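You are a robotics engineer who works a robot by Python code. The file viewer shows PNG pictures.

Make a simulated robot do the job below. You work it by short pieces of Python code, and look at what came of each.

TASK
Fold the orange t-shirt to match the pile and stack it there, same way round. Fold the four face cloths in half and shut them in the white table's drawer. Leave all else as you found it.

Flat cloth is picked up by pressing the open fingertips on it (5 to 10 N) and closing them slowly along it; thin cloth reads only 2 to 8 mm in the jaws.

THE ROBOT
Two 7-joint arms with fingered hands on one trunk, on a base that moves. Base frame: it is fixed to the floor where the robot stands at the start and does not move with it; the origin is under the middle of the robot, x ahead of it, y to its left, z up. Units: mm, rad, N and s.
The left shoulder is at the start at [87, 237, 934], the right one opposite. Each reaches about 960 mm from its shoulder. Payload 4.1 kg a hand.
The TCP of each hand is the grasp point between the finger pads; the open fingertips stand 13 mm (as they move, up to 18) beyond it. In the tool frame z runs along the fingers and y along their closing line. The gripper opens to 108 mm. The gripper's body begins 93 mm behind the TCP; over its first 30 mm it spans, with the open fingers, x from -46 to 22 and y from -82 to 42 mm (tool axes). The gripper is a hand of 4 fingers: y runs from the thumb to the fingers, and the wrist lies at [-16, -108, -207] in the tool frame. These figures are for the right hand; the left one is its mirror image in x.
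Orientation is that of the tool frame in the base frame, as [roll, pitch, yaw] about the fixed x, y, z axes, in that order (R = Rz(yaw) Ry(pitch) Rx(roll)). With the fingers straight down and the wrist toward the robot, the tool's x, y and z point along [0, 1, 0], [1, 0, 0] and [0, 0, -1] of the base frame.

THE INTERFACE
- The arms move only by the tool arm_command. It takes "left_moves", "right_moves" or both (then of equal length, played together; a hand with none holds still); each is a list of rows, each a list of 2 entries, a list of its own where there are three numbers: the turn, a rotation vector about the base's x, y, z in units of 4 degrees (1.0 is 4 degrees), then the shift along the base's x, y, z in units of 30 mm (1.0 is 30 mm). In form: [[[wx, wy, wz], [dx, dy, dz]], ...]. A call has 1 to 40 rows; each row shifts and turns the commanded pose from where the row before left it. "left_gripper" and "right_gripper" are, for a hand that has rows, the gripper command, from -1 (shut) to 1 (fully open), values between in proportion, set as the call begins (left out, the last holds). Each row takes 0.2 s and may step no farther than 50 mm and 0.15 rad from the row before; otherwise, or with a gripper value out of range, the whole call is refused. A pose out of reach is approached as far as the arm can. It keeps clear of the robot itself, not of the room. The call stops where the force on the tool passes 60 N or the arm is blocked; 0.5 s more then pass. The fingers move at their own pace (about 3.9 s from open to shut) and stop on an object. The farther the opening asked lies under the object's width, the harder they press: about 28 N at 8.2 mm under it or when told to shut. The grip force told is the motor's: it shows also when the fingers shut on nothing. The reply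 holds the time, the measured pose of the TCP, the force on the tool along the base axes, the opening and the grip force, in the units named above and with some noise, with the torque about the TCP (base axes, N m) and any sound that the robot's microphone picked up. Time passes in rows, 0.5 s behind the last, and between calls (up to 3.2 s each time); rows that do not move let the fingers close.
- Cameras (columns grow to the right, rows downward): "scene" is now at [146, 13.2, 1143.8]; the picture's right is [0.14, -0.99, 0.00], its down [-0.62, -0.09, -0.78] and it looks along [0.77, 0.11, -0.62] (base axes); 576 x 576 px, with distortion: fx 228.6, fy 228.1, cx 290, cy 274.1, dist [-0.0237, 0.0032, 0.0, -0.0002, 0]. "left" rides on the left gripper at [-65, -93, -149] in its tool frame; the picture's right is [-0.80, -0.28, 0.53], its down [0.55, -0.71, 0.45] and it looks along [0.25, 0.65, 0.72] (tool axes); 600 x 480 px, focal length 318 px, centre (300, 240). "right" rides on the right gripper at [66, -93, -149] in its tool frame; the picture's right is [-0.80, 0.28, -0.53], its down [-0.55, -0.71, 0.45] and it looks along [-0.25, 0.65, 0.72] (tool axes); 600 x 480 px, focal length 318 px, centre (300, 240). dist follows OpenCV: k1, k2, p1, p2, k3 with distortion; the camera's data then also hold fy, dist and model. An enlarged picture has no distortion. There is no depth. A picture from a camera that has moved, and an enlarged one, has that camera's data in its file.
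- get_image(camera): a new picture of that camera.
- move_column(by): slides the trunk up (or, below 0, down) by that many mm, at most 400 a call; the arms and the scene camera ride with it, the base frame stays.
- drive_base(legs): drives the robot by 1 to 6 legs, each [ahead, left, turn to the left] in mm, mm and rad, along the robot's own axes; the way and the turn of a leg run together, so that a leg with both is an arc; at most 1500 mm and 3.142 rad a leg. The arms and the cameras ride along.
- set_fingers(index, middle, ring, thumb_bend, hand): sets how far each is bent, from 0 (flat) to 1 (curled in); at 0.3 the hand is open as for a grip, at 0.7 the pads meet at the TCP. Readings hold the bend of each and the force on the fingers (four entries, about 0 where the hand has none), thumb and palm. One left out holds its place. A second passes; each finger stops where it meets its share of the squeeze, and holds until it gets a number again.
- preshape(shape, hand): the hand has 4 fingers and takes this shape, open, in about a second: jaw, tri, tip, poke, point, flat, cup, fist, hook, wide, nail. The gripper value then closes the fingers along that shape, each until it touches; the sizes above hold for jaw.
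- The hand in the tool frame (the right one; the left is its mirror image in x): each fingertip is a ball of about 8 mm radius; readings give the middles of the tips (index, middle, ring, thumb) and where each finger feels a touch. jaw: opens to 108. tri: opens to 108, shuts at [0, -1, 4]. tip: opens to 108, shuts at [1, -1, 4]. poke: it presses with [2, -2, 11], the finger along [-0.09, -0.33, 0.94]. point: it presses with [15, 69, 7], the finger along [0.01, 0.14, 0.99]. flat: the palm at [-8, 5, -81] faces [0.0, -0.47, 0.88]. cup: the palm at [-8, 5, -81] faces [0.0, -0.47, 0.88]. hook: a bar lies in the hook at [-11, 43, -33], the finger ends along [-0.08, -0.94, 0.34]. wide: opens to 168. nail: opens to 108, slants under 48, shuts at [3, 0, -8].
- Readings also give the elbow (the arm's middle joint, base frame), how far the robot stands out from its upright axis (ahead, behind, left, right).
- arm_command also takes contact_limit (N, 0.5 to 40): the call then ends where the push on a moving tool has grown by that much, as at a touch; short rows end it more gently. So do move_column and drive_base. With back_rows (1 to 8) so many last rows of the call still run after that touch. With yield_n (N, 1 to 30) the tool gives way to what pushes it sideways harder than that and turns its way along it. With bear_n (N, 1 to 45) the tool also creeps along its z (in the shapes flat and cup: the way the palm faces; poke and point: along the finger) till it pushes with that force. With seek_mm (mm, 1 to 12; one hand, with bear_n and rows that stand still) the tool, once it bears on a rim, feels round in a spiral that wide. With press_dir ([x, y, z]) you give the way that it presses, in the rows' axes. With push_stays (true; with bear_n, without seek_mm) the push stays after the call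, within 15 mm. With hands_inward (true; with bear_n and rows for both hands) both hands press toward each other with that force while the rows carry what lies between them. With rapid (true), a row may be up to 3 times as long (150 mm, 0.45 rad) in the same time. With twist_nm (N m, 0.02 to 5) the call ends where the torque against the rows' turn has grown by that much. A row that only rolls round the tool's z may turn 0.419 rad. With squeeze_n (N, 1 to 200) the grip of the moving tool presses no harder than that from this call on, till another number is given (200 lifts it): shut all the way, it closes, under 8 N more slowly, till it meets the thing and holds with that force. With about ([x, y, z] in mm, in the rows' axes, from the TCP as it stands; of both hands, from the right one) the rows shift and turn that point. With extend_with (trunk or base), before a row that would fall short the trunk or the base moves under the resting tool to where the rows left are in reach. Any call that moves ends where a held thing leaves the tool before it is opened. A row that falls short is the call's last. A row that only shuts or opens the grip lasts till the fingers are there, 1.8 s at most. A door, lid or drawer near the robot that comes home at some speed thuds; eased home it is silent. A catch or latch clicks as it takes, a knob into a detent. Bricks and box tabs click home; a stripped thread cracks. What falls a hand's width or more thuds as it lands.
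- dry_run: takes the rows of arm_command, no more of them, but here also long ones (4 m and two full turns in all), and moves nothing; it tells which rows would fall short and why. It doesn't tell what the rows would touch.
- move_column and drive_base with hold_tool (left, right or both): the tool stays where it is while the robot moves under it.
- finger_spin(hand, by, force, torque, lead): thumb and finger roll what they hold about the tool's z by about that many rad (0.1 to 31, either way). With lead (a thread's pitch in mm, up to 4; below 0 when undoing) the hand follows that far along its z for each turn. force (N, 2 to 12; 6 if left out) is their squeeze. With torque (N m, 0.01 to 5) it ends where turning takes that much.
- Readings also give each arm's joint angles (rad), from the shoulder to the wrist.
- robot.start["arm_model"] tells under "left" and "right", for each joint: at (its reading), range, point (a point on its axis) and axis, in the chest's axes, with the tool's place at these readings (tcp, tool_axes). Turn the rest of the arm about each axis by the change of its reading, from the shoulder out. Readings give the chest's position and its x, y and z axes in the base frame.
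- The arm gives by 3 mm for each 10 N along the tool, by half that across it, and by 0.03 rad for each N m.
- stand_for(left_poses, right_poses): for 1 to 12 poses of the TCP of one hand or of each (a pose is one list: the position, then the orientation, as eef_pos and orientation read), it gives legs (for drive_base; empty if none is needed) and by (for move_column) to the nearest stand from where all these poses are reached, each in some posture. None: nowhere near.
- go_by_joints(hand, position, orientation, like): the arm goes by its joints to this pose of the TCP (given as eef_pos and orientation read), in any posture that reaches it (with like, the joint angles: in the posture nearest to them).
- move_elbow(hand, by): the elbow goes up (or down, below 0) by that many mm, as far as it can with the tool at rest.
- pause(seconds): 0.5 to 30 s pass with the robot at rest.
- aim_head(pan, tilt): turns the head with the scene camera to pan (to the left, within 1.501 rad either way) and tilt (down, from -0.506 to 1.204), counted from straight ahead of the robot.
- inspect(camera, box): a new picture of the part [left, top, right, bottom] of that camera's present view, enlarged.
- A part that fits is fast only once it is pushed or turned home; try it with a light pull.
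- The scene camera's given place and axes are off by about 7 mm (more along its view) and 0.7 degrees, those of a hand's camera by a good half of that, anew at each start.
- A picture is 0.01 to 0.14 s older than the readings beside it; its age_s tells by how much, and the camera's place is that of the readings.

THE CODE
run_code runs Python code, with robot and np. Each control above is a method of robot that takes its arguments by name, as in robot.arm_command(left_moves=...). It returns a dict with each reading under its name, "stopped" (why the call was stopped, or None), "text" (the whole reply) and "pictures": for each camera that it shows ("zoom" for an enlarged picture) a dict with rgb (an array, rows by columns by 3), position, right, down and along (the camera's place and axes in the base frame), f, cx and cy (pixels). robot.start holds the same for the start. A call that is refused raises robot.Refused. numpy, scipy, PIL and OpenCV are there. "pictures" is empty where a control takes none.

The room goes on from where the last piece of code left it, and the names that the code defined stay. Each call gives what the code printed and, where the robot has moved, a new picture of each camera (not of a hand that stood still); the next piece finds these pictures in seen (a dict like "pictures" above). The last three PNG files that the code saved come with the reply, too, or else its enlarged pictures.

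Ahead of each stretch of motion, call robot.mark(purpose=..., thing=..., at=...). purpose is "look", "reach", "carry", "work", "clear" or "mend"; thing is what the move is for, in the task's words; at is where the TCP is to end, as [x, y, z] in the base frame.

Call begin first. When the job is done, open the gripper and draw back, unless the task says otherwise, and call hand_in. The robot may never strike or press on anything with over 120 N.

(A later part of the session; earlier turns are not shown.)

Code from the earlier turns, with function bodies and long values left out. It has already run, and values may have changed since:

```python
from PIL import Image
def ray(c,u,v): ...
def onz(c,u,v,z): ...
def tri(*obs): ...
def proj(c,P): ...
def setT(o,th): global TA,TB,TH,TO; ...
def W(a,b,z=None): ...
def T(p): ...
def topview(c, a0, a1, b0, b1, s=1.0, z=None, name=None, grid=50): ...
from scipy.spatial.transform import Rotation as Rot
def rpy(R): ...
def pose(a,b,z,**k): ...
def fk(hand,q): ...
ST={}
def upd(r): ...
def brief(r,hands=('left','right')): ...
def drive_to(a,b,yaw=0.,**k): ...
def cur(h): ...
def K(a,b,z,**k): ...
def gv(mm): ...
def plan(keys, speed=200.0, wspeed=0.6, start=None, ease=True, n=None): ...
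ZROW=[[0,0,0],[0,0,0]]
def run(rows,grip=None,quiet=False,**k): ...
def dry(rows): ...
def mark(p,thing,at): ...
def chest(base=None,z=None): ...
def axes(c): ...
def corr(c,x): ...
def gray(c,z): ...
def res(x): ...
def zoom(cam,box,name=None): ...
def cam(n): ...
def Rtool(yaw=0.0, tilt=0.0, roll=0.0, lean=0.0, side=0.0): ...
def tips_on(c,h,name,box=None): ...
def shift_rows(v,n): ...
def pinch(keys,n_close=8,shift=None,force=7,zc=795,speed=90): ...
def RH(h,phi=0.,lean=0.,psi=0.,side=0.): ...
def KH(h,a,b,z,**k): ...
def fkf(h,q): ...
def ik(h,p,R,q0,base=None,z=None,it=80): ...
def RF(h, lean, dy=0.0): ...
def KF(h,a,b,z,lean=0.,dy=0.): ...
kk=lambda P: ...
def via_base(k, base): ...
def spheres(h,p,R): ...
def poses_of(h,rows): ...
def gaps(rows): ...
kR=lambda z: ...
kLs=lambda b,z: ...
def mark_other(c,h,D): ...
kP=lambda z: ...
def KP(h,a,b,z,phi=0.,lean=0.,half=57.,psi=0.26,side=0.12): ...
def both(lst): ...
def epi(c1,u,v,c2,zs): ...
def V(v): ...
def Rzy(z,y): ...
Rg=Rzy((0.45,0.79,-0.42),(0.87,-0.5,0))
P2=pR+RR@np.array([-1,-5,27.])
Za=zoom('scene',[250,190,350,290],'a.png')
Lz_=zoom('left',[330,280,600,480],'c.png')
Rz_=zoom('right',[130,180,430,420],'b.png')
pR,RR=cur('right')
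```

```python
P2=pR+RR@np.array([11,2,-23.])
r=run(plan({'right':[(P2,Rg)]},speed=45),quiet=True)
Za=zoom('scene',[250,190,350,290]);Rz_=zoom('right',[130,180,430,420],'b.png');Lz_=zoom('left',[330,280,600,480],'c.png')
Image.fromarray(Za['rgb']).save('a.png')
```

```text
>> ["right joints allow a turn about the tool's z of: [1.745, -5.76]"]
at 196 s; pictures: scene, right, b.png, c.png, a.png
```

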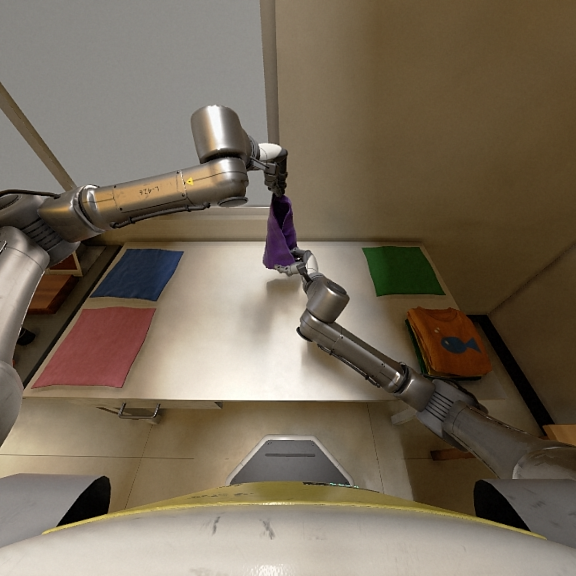

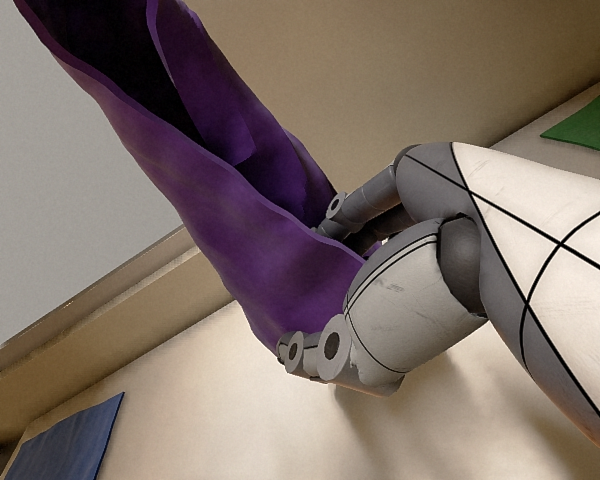

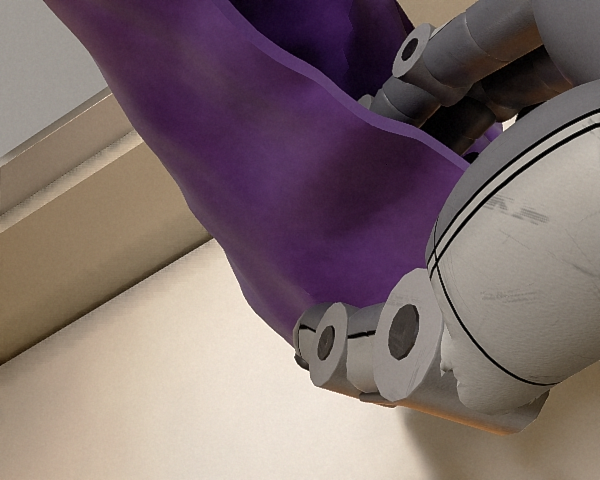

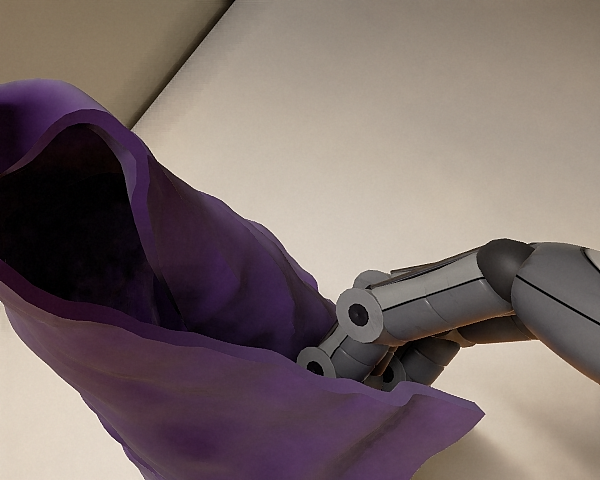

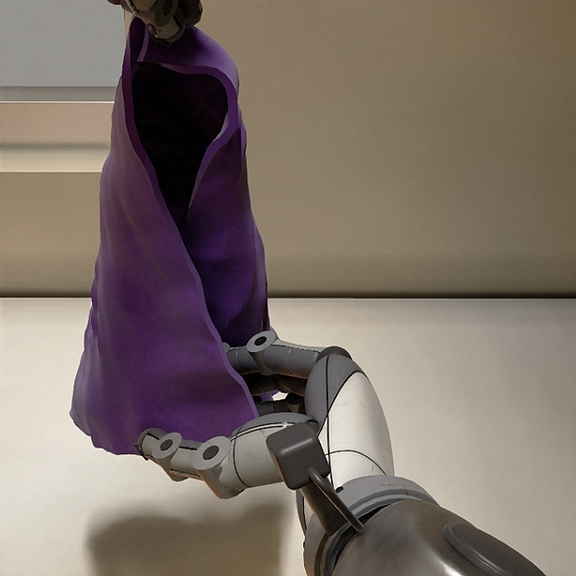

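```python
pR,RR=cur('right')
p,e=tri((Za,260,432),(Lz_,485,413));print('corner in tool',RR.T@(p-pR),e)
mark('work','purple face cloth',pR)
r=run({'right':[ZROW]*7},grip=0,squeeze_n=15)
print(ST['right_fingertips'])
zoom('right',[130,180,430,420],'b.png');zoom('scene',[250,190,350,290],'a.png')
KL=lambda a,b,z,lean,yaw=-1.6:K(a,b,z,yaw=yaw,lean=lean)
KR=lambda a,b,z,lean,side=0.1:KH('right',a,b,z,lean=lean,side=side,psi=0.)
st1={'left':[K(350,-720,1160,yaw=-1.0,lean=.3),KL(250,-728,1085,.3)],'right':[KH('right',300,-850,1010,side=.7,psi=-.2),KR(250,-940,1085,-.1,.2)]}
st2={'left':[KL(170,-728,1060,.25),KL(200,-728,1010,.2),KL(300,-728,905,.1),KL(405,-728,803,0)],'right':[KR(170,-940,1060,-.2),KR(200,-940,1010,-.25),KR(300,-940,905,-.35),KR(405,-940,806,-.45)]}
rows=plan({h:st1[h]+st2[h] for h in st1},speed=150);gaps(rows);dry(rows);
```

```text
corner in tool [-22.18  13.24 -35.89] [1.3843360193431913, 1.384336019343139]
t=199.6 stopped=None
 right: T[ 344.22 -759.26  994.9 ] F[-0.6, 1.0, 0.2] w=0.0 gf=15.2 ff=[0.0, 0.0, 0.0, 0.0, 0.0, 0.1] elbT[  -58.24 -1118.38   967.  ]
  >> ["right joints allow a turn about the tool's z of: [1.745, -5.76]"]
[[8.0, 2.5, 4.8], [-10.9, 2.6, 5.1], [-27.8, 0.1, 1.2], [1.1, -9.3, 4.3]]
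min gap 124 at 19 lowest body z 809 at 27
DRY: right hand would fall short: row 14 (row 14: joint 4, 6 at its end (1 is at the shoulder); short by 18.0 mm and 0.017 rad; another posture of the arm reaches the last pose; with extend_with the robot looks for a place from which the rows are in reach)
left fingertips at the last pose, as now bent (base frame): [[1141.0, -157.0, 800.0], [1157.0, -158.0, 798.0], [1172.0, -146.0, 804.0], [1142.0, -147.0, 801.0]]
right fingertips at the last pose, as now bent (base frame): [[1221.0, -343.0, 801.0], [1228.0, -361.0, 799.0], [1232.0, -377.0, 803.0], [1214.0, -354.0, 807.0]]
at 200 s; pictures: scene, right, b.png, a.png
```

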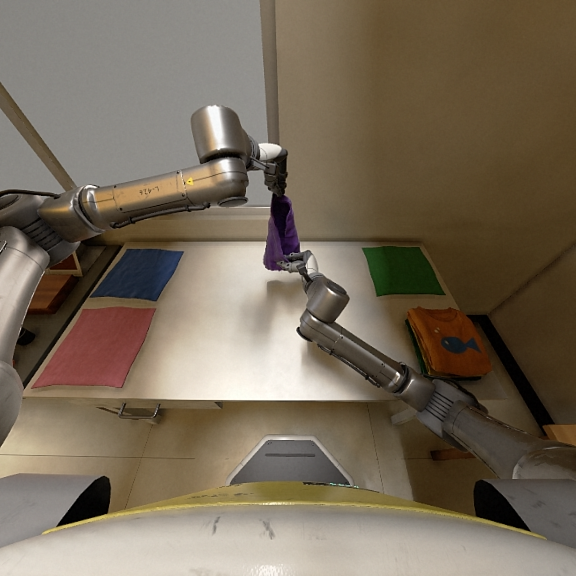

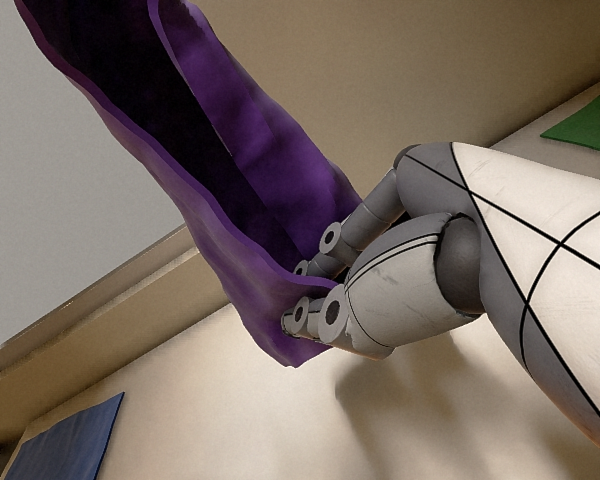

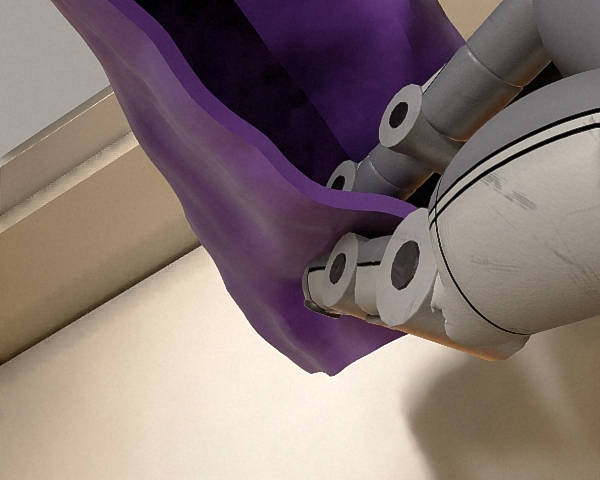

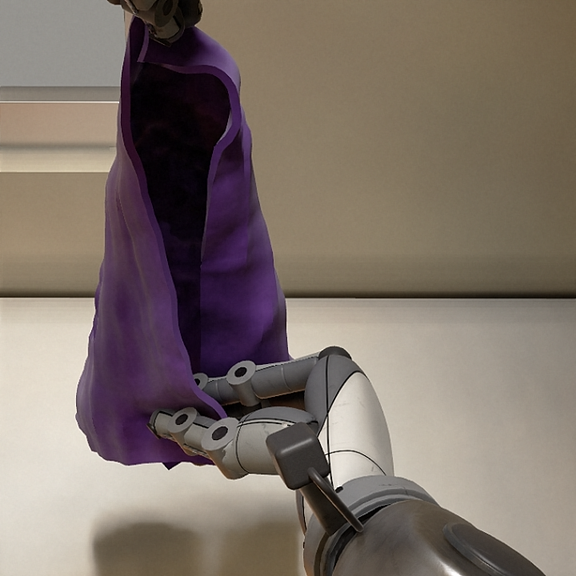

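```python
rows=plan(st1,speed=130,wspeed=.55);gaps(rows);d=dry(rows)
if 'every row' in d['text']:
    mark('work','purple face cloth',W(250,-940,1085))
    r=run(rows)
    Za=zoom('scene',[220,190,420,390],'a.png')
```

```text
min gap 124 at 9 lowest body z 966 at 0
DRY: every row is in reach
left fingertips at the last pose, as now bent (base frame): [[998.0, -213.0, 1080.0], [1014.0, -214.0, 1083.0], [1026.0, -203.0, 1094.0], [999.0, -203.0, 1083.0]]
right fingertips at the last pose, as now bent (base frame): [[1079.0, -399.0, 1082.0], [1085.0, -416.0, 1078.0], [1089.0, -433.0, 1079.0], [1070.0, -410.0, 1082.0]]
t=203.6 stopped=None
 left: T[ 249.78 -729.45 1086.  ] F[1.1, -1.8, 0.6] w=0.0 gf=14.8 ff=[0.1, 0.0, 0.0, 0.0, 0.1, 0.0] elbT[  82.67 -298.27 1306.  ]
 right: T[ 250.22 -941.31 1085.2 ] F[-0.7, 2.0, -2.1] w=0.0 gf=14.9 ff=[0.0, 0.1, 0.0, 0.0, 0.1, 0.0] elbT[   41.96 -1317.68  1251.  ]
  >> ["left joints allow a turn about the tool's z of: [4.189, -1.745]", "right joints allow a turn about the tool's z of: [1.396, -4.363]"]
at 204 s; pictures: scene, right, left, a.png
```

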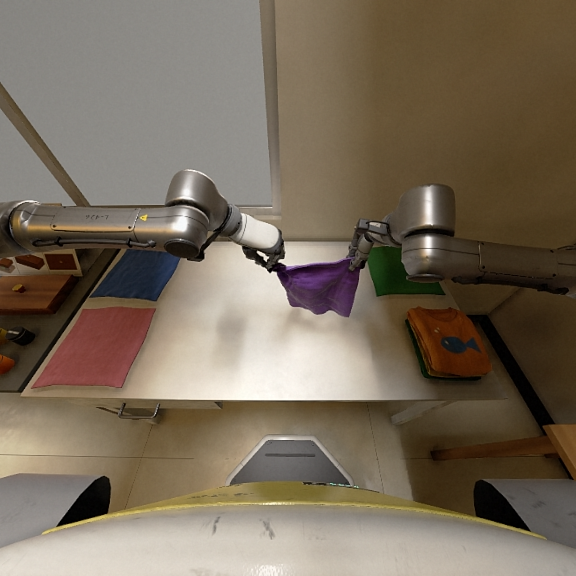

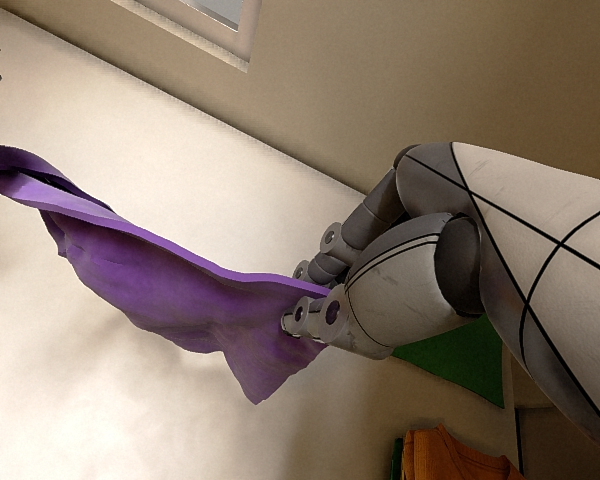

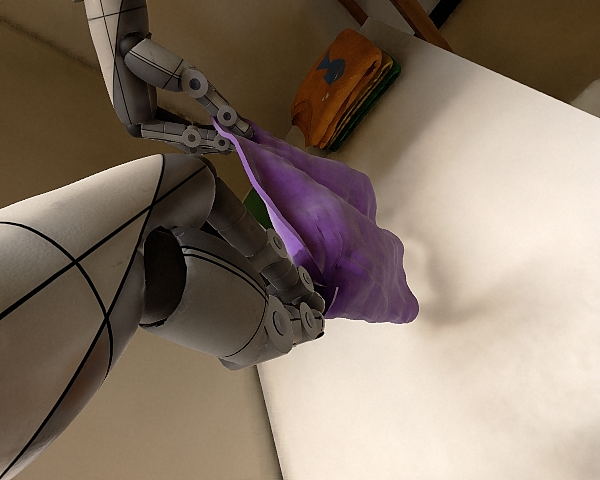

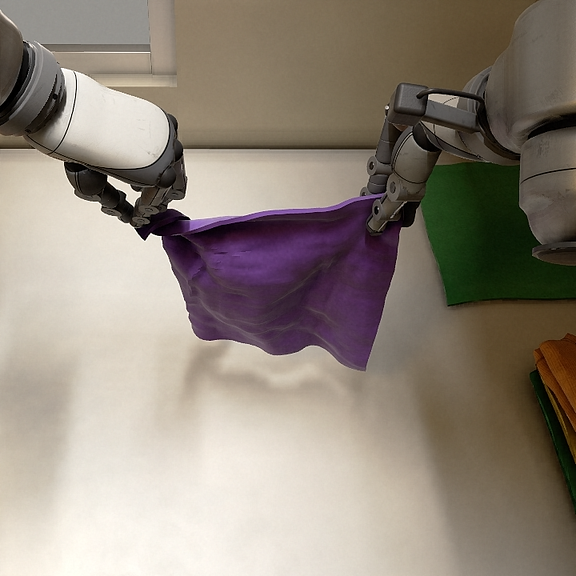

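```python
rows=plan({'left':[K(330,-722,1075,yaw=-.7,lean=.1),K(420,-720,1068,yaw=.15,tilt=0.,side=-.2)],'right':[KH('right',330,-940,1060,lean=.1,side=.2,psi=.2),KH('right',420,-940,1045,lean=.25,side=.2,psi=.25)]},speed=130,wspeed=.6);g=gaps(rows);d=dry(rows)
if 'every row' in d['text'] and g>10:
    mark('work','purple face cloth',W(420,-940,1045))
    r=run(rows)
    Za=zoom('scene',[220,170,400,350],'a.png')
```

```text
min gap 134 at 6 lowest body z 1058 at 17
DRY: every row is in reach
left fingertips at the last pose, as now bent (base frame): [[1161.0, -146.0, 1065.0], [1157.0, -132.0, 1060.0], [1144.0, -118.0, 1063.0], [1151.0, -146.0, 1066.0]]
right fingertips at the last pose, as now bent (base frame): [[1235.0, -336.0, 1042.0], [1247.0, -351.0, 1040.0], [1254.0, -366.0, 1041.0], [1230.0, -348.0, 1039.0]]
t=210.7 stopped=None
 left: T[ 420.75 -720.18 1067.8 ] F[0.6, -0.2, -0.1] w=0.0 gf=2.6 ff=[0.0, 0.0, 0.0, 0.0, 0.0, 0.0] elbT[ 128.66 -394.69 1208.  ]
 right: T[ 420.22 -940.26 1044.7 ] F[-3.0, -0.1, -0.2] w=0.0 gf=15.8 ff=[0.1, 0.0, 0.1, 0.1, 0.0, 0.1] elbT[   54.37 -1286.02  1193.  ]
  >> ["left joints allow a turn about the tool's z of: [2.618, -1.92]", "right joints allow a turn about the tool's z of: [2.094, -0.698]"]
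at 211 s; pictures: scene, right, left, a.png
```

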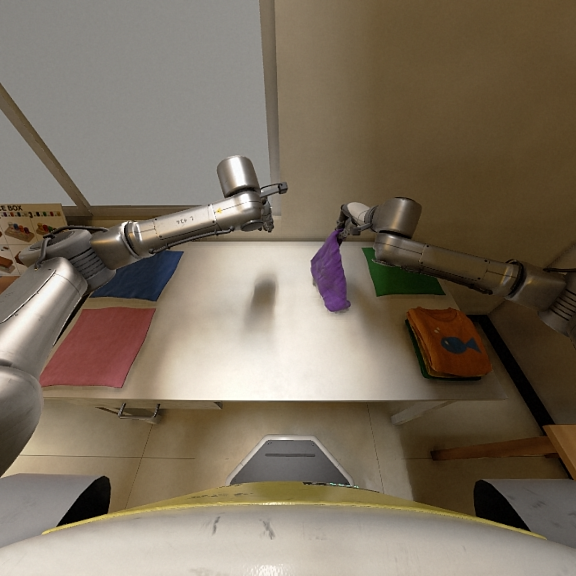

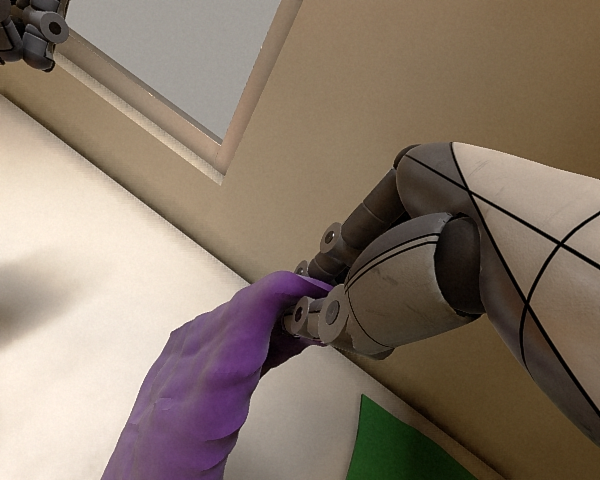

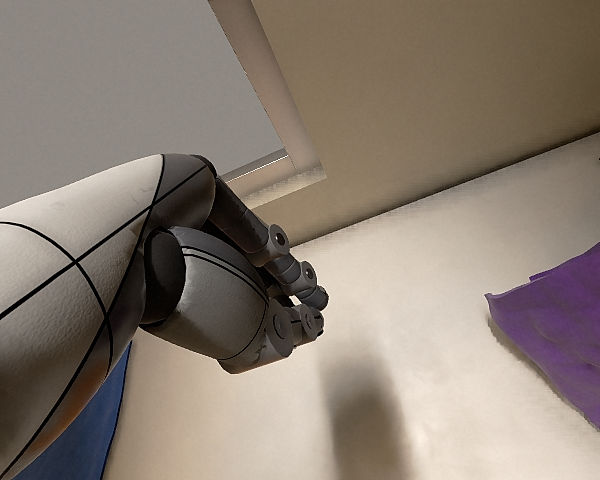

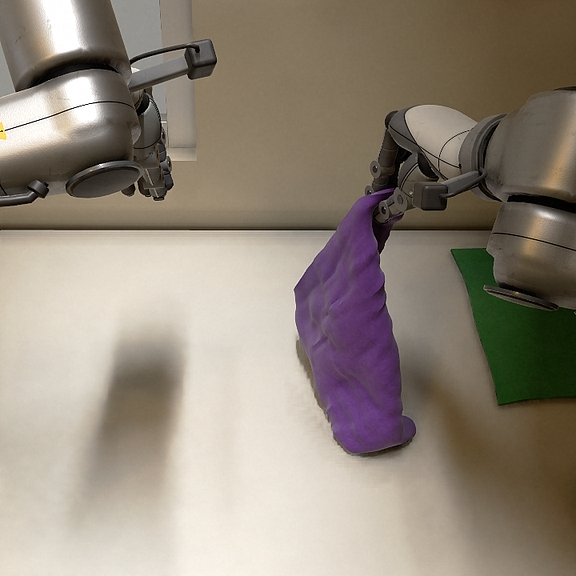

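```python
Za=zoom('scene',[290,215,390,315],'a.png');Lz_=zoom('left',[400,220,600,460],'c.png');Rz_=zoom('right',[60,240,360,480],'b.png')
Lc=cam('left');Rc=cam('right');Sc=cam('scene')
p,e=tri((Sc,310.5,261),(Lc,485,294),(Rc,172,331));print(T(p),e);print(ST['left_fingertips'],ST['right_fingertips'])
```

```text
[ 466.7  -862.54  873.23] [2.1488723945535915, 0.7430600376347365, 1.4855544672656518]
[[-10.2, 3.7, 4.9], [10.4, 2.1, 3.4], [26.7, 3.5, 0.2], [-1.5, -8.9, 2.3]] [[8.0, 2.5, 4.8], [-11.1, 3.0, 5.8], [-27.8, 0.1, 1.2], [1.1, -9.3, 4.3]]
at 215 s; pictures: a.png, c.png, b.png
```

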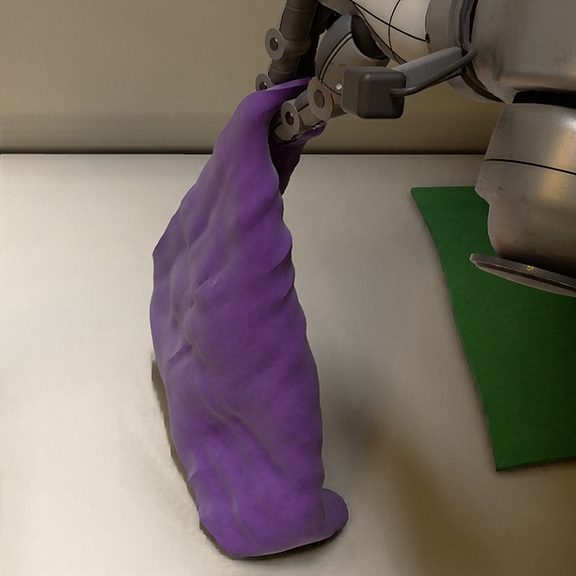

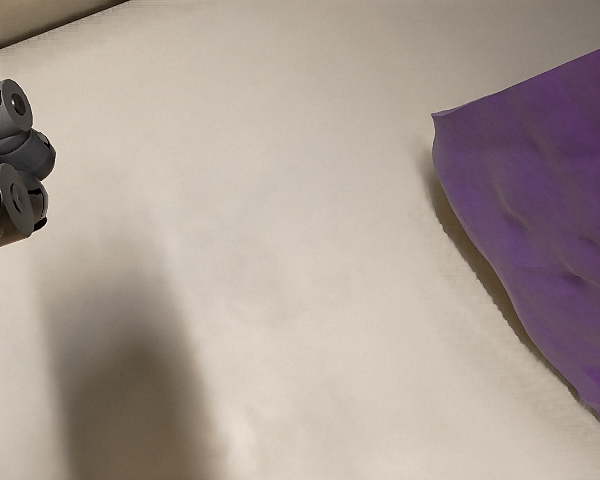

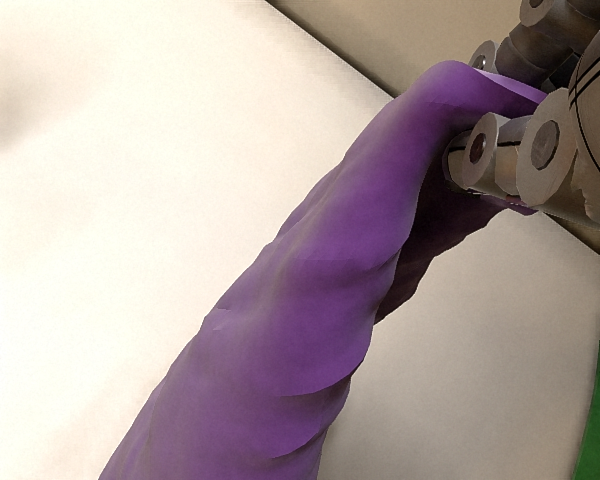

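```python
kr=KH('right',400,-900,1175,lean=.2,side=-.35,psi=0.)
kl=(W(290,-640,1000),Rzy((0.45,-0.79,-0.42),(0.87,0.5,0)))
rows=plan({'left':[kl],'right':[kr]},speed=130,wspeed=.7);g=gaps(rows);d=dry(rows)
if 'every row' in d['text'] and g>10:
    mark('mend','purple face cloth',kr[0])
    r=run(rows,grip={'left':32})
    Za=zoom('scene',[270,180,380,290],'a.png')
```

```text
min gap 128 at 2 lowest body z 970 at 9
DRY: every row is in reach
left fingertips at the last pose, as now bent (base frame): [[1015.0, -115.0, 1007.0], [1007.0, -111.0, 989.0], [1000.0, -103.0, 976.0], [1004.0, -121.0, 1000.0]]
right fingertips at the last pose, as now bent (base frame): [[1205.0, -308.0, 1169.0], [1211.0, -325.0, 1174.0], [1211.0, -339.0, 1183.0], [1196.0, -318.0, 1169.0]]
t=218.1 stopped=None
 left: T[ 289.45 -639.74 1000.1 ] F[2.3, -3.5, -0.2] w=32.6 gf=0.0 ff=[0.0, 0.0, 0.0, 0.1, 0.0, 0.1] elbT[-165.25 -322.49 1005.  ]
 right: T[ 400.25 -899.14 1175.5 ] F[-0.2, 0.7, -1.0] w=0.0 gf=15.6 ff=[0.0, 0.0, 0.1, 0.1, 0.0, 0.0] elbT[  156.78 -1167.19  1293.  ]
  >> ["left joints allow a turn about the tool's z of: [6.283, -1.745]", "right joints allow a turn about the tool's z of: [1.92, -4.014]"]
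at 218 s; pictures: scene, right, left, a.png
```

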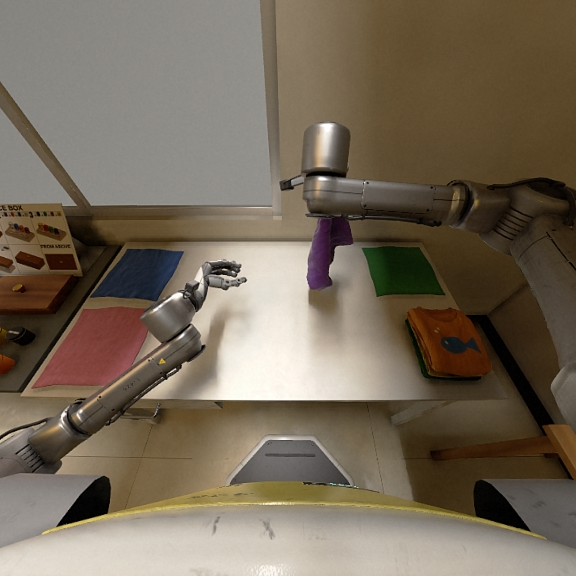

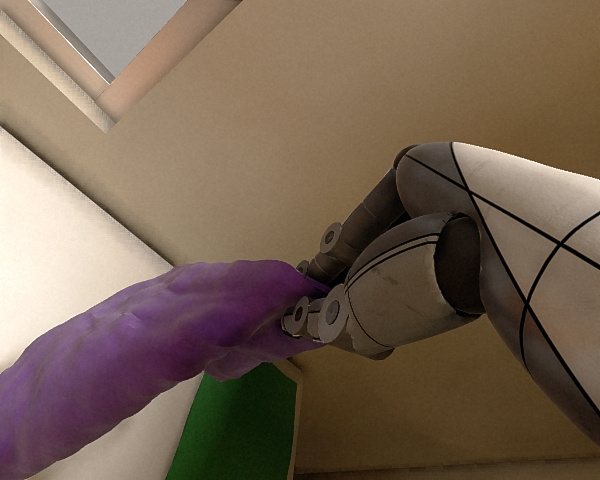

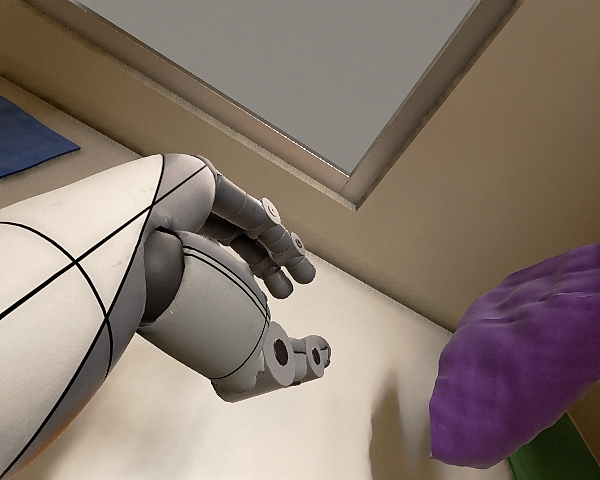

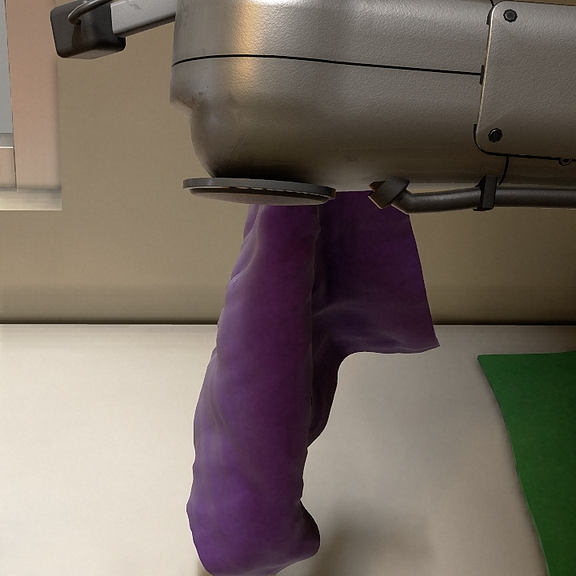

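```python
p,R=cur('right')
Rn=lambda an,tl=0:Rot.from_euler('z',an).as_matrix()@R
kend=K(340,-880,1175,yaw=2.05,tilt=.25,roll=-.1)
print(T(TO+100*Rn(2.0)[:,2]),T(TO+100*kend[1][:,2]))
rows=plan({'right':[(W(370,-890,1180),Rn(1.0)),kend]},speed=130,wspeed=.6);g=gaps(rows);d=dry(rows)
if 'every row' in d['text'] and g>10:
    mark('mend','purple face cloth',kend[0])
    r=run(rows);print(r['right_joint angles'])
    Za=zoom('scene',[240,190,370,320],'a.png')
```

```text
[ 23.27  31.61 -91.97] [ -2.82  26.41 -96.41]
min gap 232 at 0 lowest body z 971 at 0
DRY: every row is in reach
right fingertips at the last pose, as now bent (base frame): [[1132.0, -322.0, 1170.0], [1145.0, -307.0, 1171.0], [1158.0, -298.0, 1176.0], [1146.0, -324.0, 1169.0]]
t=226.2 stopped=None
 right: T[ 339.1  -880.33 1174.2 ] F[2.0, -1.1, 1.1] w=0.0 gf=15.5 ff=[0.0, 0.0, 0.1, 0.0, 0.0, 0.0] elbT[  130.8  -1222.53  1318.  ]
  >> ["right joints allow a turn about the tool's z of: [3.84, -2.094]"]
[1.328, 0.874, -0.941, 1.491, 2.313, -1.379, -1.213]
at 226 s; pictures: scene, right, a.png
```

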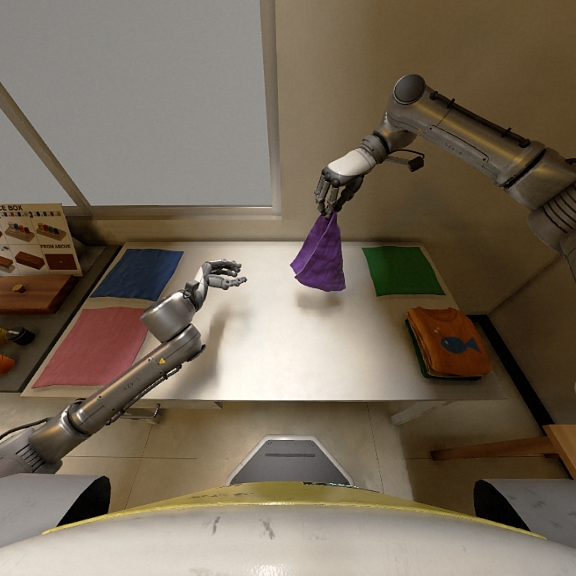

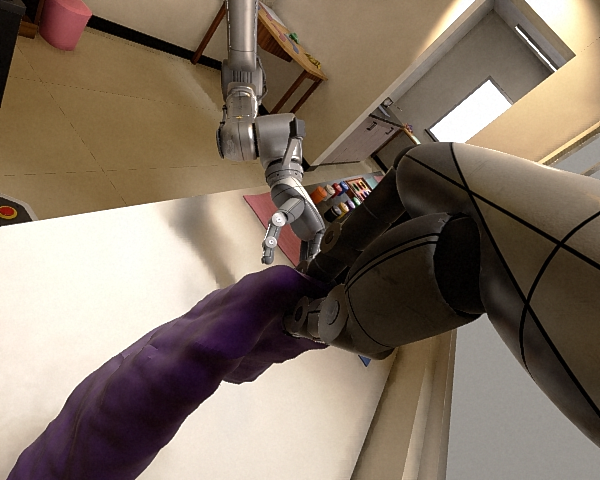

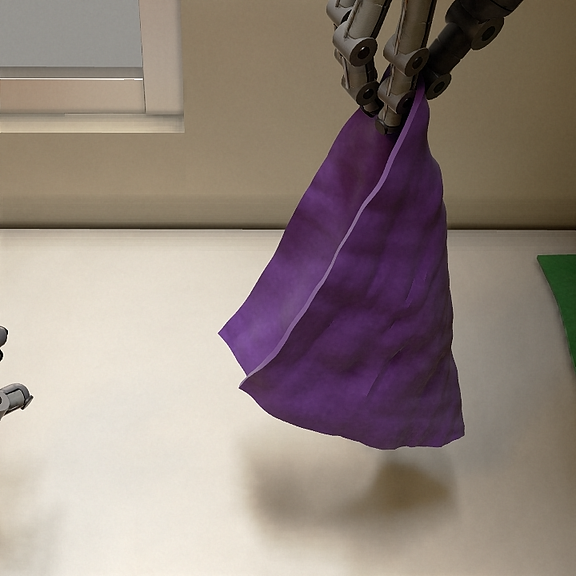

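```python
Za=zoom('scene',[270,200,370,300],'a.png');Lz_=zoom('left',[330,230,600,480],'c.png');Lc=cam('left');Image.fromarray(Lc['rgb']).save('b.png')
```

```text
at 230 s; pictures: a.png, c.png, b.png
```

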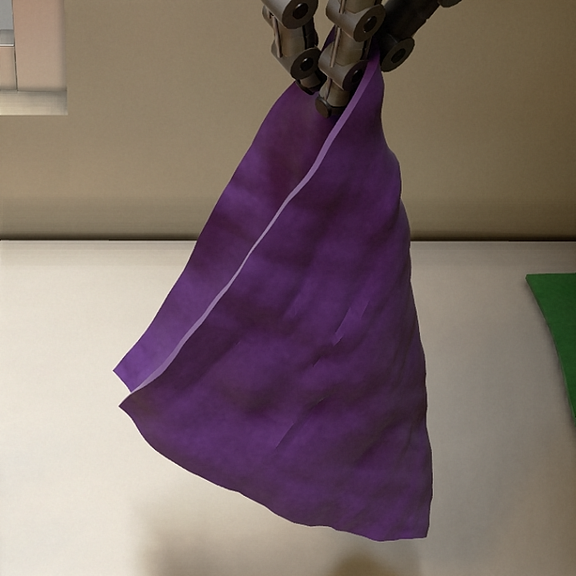

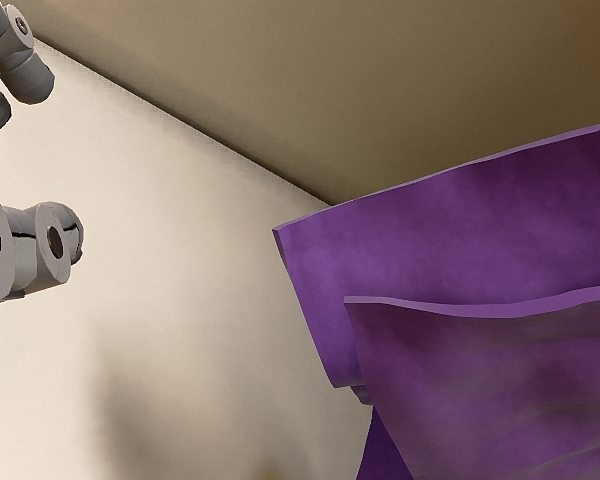

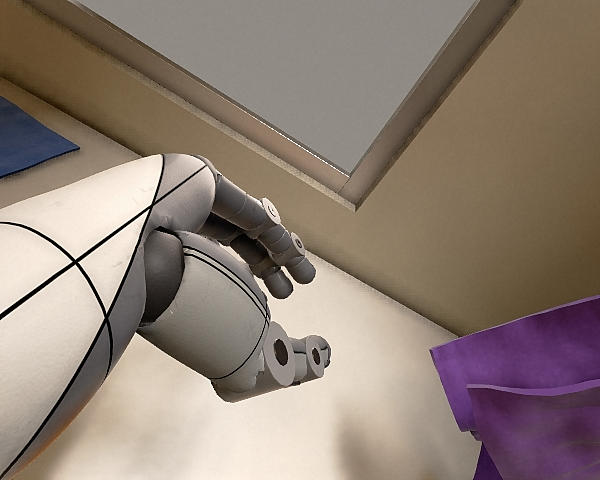

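```python
for nm,ob in dict(near=[(Za,119,405),(Lz_,345,299)],far=[(Za,113,371),(Lz_,273,229)]).items():
    p,e=tri(*ob);print(nm,T(p),np.round(e,1))
def match(c1,uv,c2,poly):
    best=None
    for i in range(len(poly)-1):
        for s in np.linspace(0,1,30):
            q=np.array(poly[i])*(1-s)+np.array(poly[i+1])*s;p,e=tri((c1,*uv),(c2,*q))
            if best is None or e[0]<best[1]:best=(p,e[0])
    return T(best[0]),round(best[1],1)
for uv in[(170,362),(205,315)]:print('top edge',match(Za,uv,Lz_,[(345,299),(440,310),(520,305),(600,292)]))
for uv in[(150,445),(190,473)]:print('low edge',match(Za,uv,Lz_,[(345,303),(370,395),(412,478)]))
Za2=zoom('scene',[270,200,370,300],'a.png')
```

```text
near [ 317.19 -787.24  985.25] [0.6 0.6]
far [ 362.62 -783.9   962.71] [0.2 0.2]
top edge (array([ 305.39, -812.46, 1029.97]), 0.1)
top edge (array([ 312.63, -829.85, 1050.38]), 4.0)
low edge (array([ 299.5 , -803.93,  972.22]), 0.2)
low edge (array([ 290.56, -825.42,  960.22]), 0.1)
at 230 s; pictures: a.png
```

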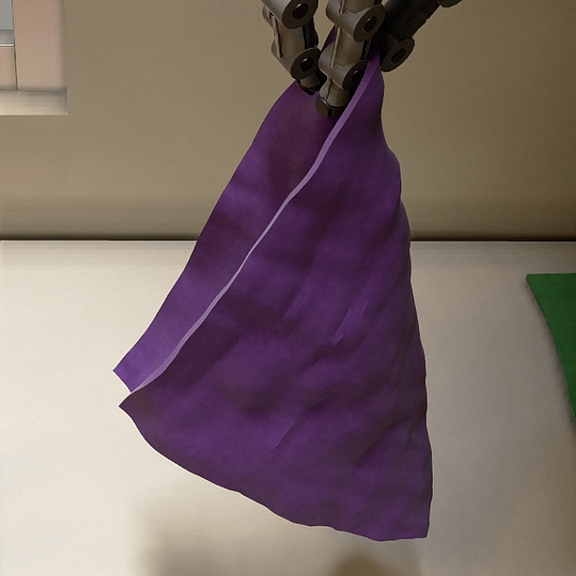

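```python
Rg=Rzy((-0.2,-0.89,-0.42),(0.97,-0.22,0))
Pc=W(299,-817,995)
for q in [(317.2,-787.2,985.3),(305.4,-812.5,1030),(299.5,-804,972),(290.6,-825,960),(362.6,-784,963)]:print(Rg.T@(W(*q)-Pc))
Pg=Pc+5*Rg[:,1]-4*Rg[:,2]
rows=plan({'left':[(Pg-110*Rg[:,2],Rg),(Pg-55*Rg[:,2],Rg)]},speed=120,wspeed=.6);g=gaps(rows);d=dry(rows)
if 'every row' in d['text'] and g>10:
    mark('reach','purple face cloth',Pg)
    r=run(rows,grip=36,quiet=True)
    r=run(plan({'left':[(Pg,Rg)]},speed=60))
    Za=zoom('scene',[250,200,370,320],'a.png');Lz_=zoom('left',[200,200,470,416],'c.png')
```

```text
[ 22.65  11.2  -25.98]
[-29.36   5.28 -19.9 ]
[26.24 -2.38 -2.  ]
[27.75 -6.46 23.4 ]
[ 48.41  54.78 -28.53]
min gap 150 at 12 lowest body z 976 at 0
DRY: every row is in reach
left fingertips at the last pose, as now bent (base frame): [[1101.0, -224.0, 1025.0], [1100.0, -217.0, 1009.0], [1098.0, -206.0, 995.0], [1053.0, -226.0, 1016.0]]
  >> ["left joints allow a turn about the tool's z of: [6.283, -3.142]"]
t=235.3 stopped=None
 left: T[ 305.22 -814.11  996.7 ] F[2.8, -1.9, 0.3] w=36.0 gf=0.0 ff=[0.0, 0.2, 0.1, 0.1, 0.0, 0.1] elbT[  38.69 -328.29 1121.  ]
  >> ["left joints allow a turn about the tool's z of: [5.934, -3.142]"]
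at 236 s; pictures: scene, left, a.png, c.png
```

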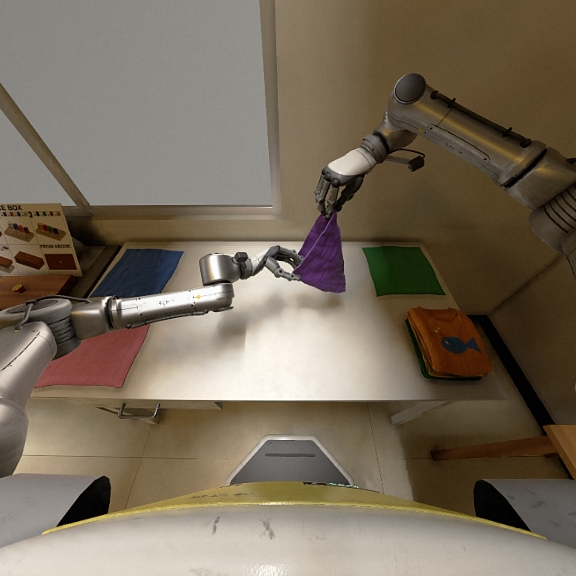

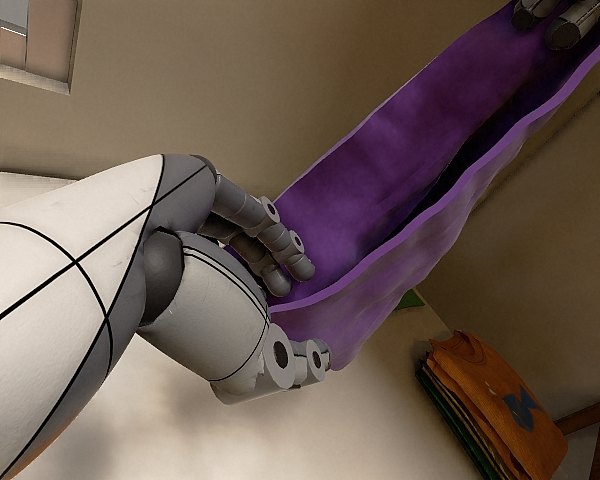

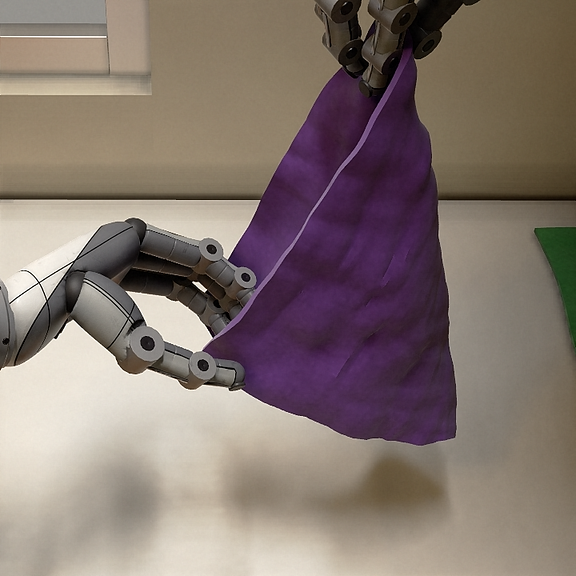

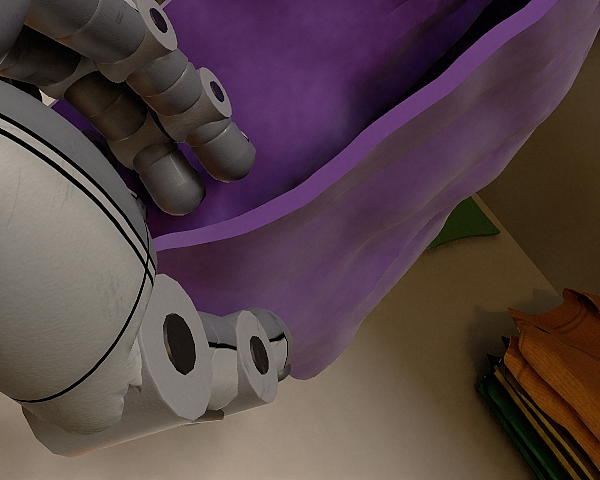

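```python
mark('work','purple face cloth',W(420,-934,1075))
r=run({'left':[ZROW]*7},grip=0,squeeze_n=15);print(ST['left_fingertips'])
rows=plan({'left':[KH('left',350,-765,1020,side=.6,psi=.0,lean=.1),KH('left',420,-722,1072,side=.15,psi=.1,lean=.2)],'right':[K(375,-905,1135,yaw=1.05,tilt=.2),KH('right',420,-934,1078,side=.15,psi=.1,lean=.2)]},speed=120,wspeed=.6);g=gaps(rows);d=dry(rows)
PL,PR=poses_of('left',rows['left']),poses_of('right',rows['right']);print('max span',max(np.linalg.norm(a[0]-b[0]) for a,b in zip(PL,PR)))
if 'every row' in d['text'] and g>10:
    r=run(rows)
    Za=zoom('scene',[220,170,400,350],'a.png')
```

```text
t=239.4 stopped=None
 left: T[ 305.28 -814.24  996.9 ] F[3.0, -2.0, 0.6] w=0.0 gf=14.9 ff=[0.0, 0.0, 0.0, 0.0, 0.1, 0.1] elbT[  38.69 -328.29 1121.  ]
  >> ["left joints allow a turn about the tool's z of: [5.934, -3.142]"]
[[-10.9, 0.9, 3.6], [9.6, 2.6, 5.5], [26.4, 1.8, 1.0], [-0.4, -11.5, 4.0]]
min gap 99 at 18 lowest body z 969 at 0
DRY: every row is in reach
left fingertips at the last pose, as now bent (base frame): [[1162.0, -153.0, 1069.0], [1158.0, -134.0, 1066.0], [1152.0, -117.0, 1067.0], [1148.0, -146.0, 1065.0]]
right fingertips at the last pose, as now bent (base frame): [[1234.0, -330.0, 1075.0], [1244.0, -346.0, 1073.0], [1248.0, -362.0, 1074.0], [1227.0, -341.0, 1073.0]]
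max span 212.084888664893
t=244.4 stopped=None
 left: T[ 419.24 -722.39 1071.1 ] F[-0.3, -1.4, 1.2] w=0.0 gf=15.5 ff=[0.1, 0.0, 0.1, 0.0, 0.0, 0.0] elbT[ 124.04 -357.44 1274.  ]
 right: T[ 420.36 -933.33 1078.1 ] F[0.5, 0.1, 1.4] w=0.0 gf=15.3 ff=[0.0, 0.1, 0.1, 0.0, 0.1, 0.0] elbT[   86.24 -1275.95  1257.  ]
  >> ["left joints allow a turn about the tool's z of: [6.283, -1.92]", "right joints allow a turn about the tool's z of: [1.92, -0.873]"]
at 245 s; pictures: scene, right, left, a.png
```

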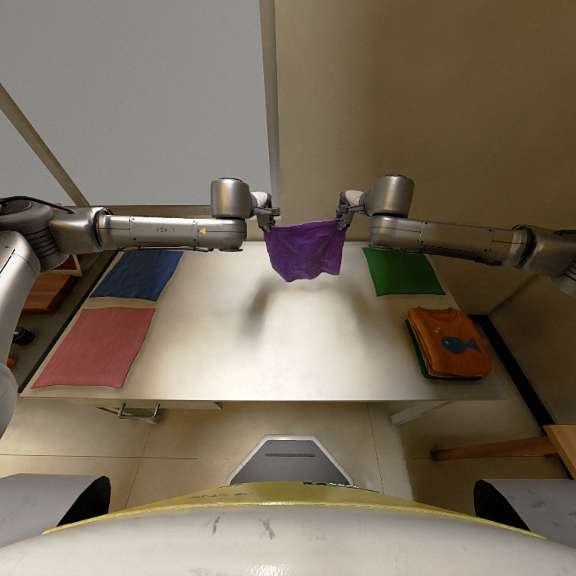

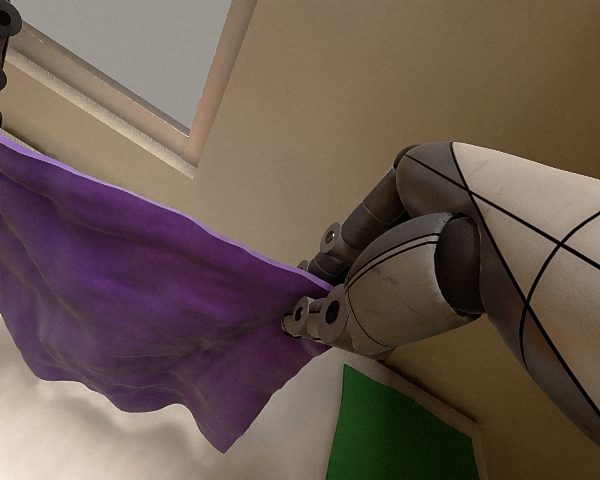

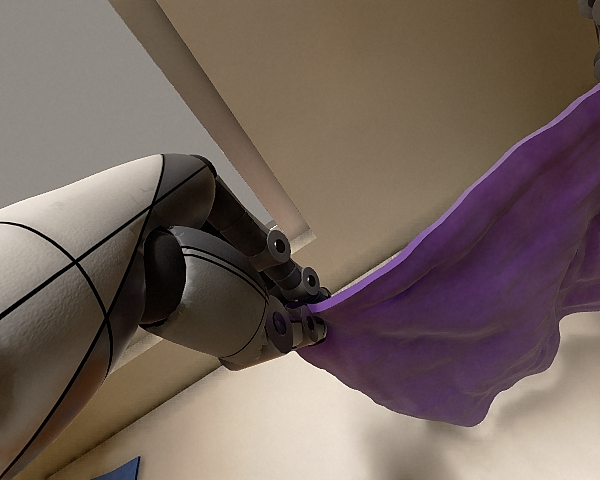

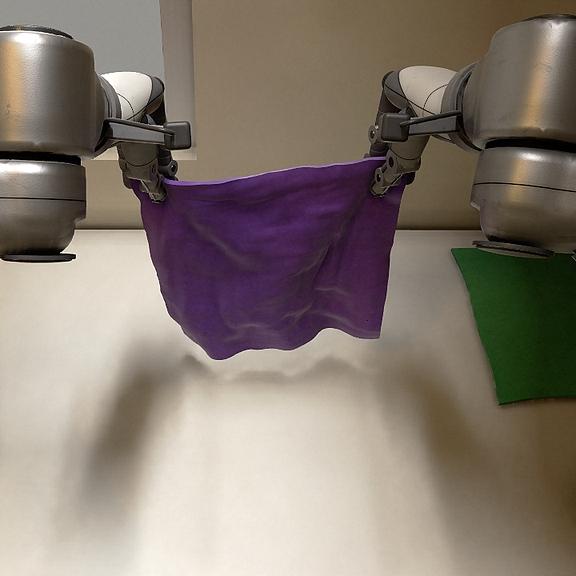

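```python
def two(lst,bc,psi=.1,side=.12):
    return {h:[KH(h,k[0],bc+(k[3] if h=='left' else -k[3]),k[1],lean=k[2],psi=psi,side=side) for k in lst] for h in('left','right')}
rows=plan(two([(385,1036,.28,108),(300,968,.38,109),(185,868,.5,110),(95,812,.6,110)],-828),speed=130);g=gaps(rows);d=dry(rows)
if 'every row' in d['text'] and g>10:
    mark('work','purple face cloth',W(95,-938,812))
    r=run(rows)
    Za=zoom('scene',[220,240,400,420],'a.png')
```

```text
min gap 94 at 2 lowest body z 807 at 18
DRY: every row is in reach
left fingertips at the last pose, as now bent (base frame): [[858.0, -267.0, 810.0], [857.0, -247.0, 808.0], [849.0, -230.0, 811.0], [847.0, -259.0, 803.0]]
right fingertips at the last pose, as now bent (base frame): [[936.0, -453.0, 811.0], [944.0, -469.0, 809.0], [948.0, -485.0, 811.0], [929.0, -464.0, 804.0]]
t=249.9 stopped=None
 left: T[  94.72 -718.42  812.5 ] F[1.2, -2.4, -0.3] w=0.0 gf=15.2 ff=[0.1, 0.1, 0.0, 0.0, 0.1, 0.1] elbT[ -54.16 -354.2  1022.  ]
 right: T[  94.58 -937.79  812.9 ] F[-0.1, 3.1, 1.3] w=0.0 gf=15.4 ff=[0.0, 0.0, 0.0, 0.0, 0.0, 0.0] elbT[ -152.98 -1297.14  1038.  ]
  >> ["left joints allow a turn about the tool's z of: [3.84, -2.443]", "right joints allow a turn about the tool's z of: [2.618, -2.443]"]
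at 250 s; pictures: scene, right, left, a.png
```

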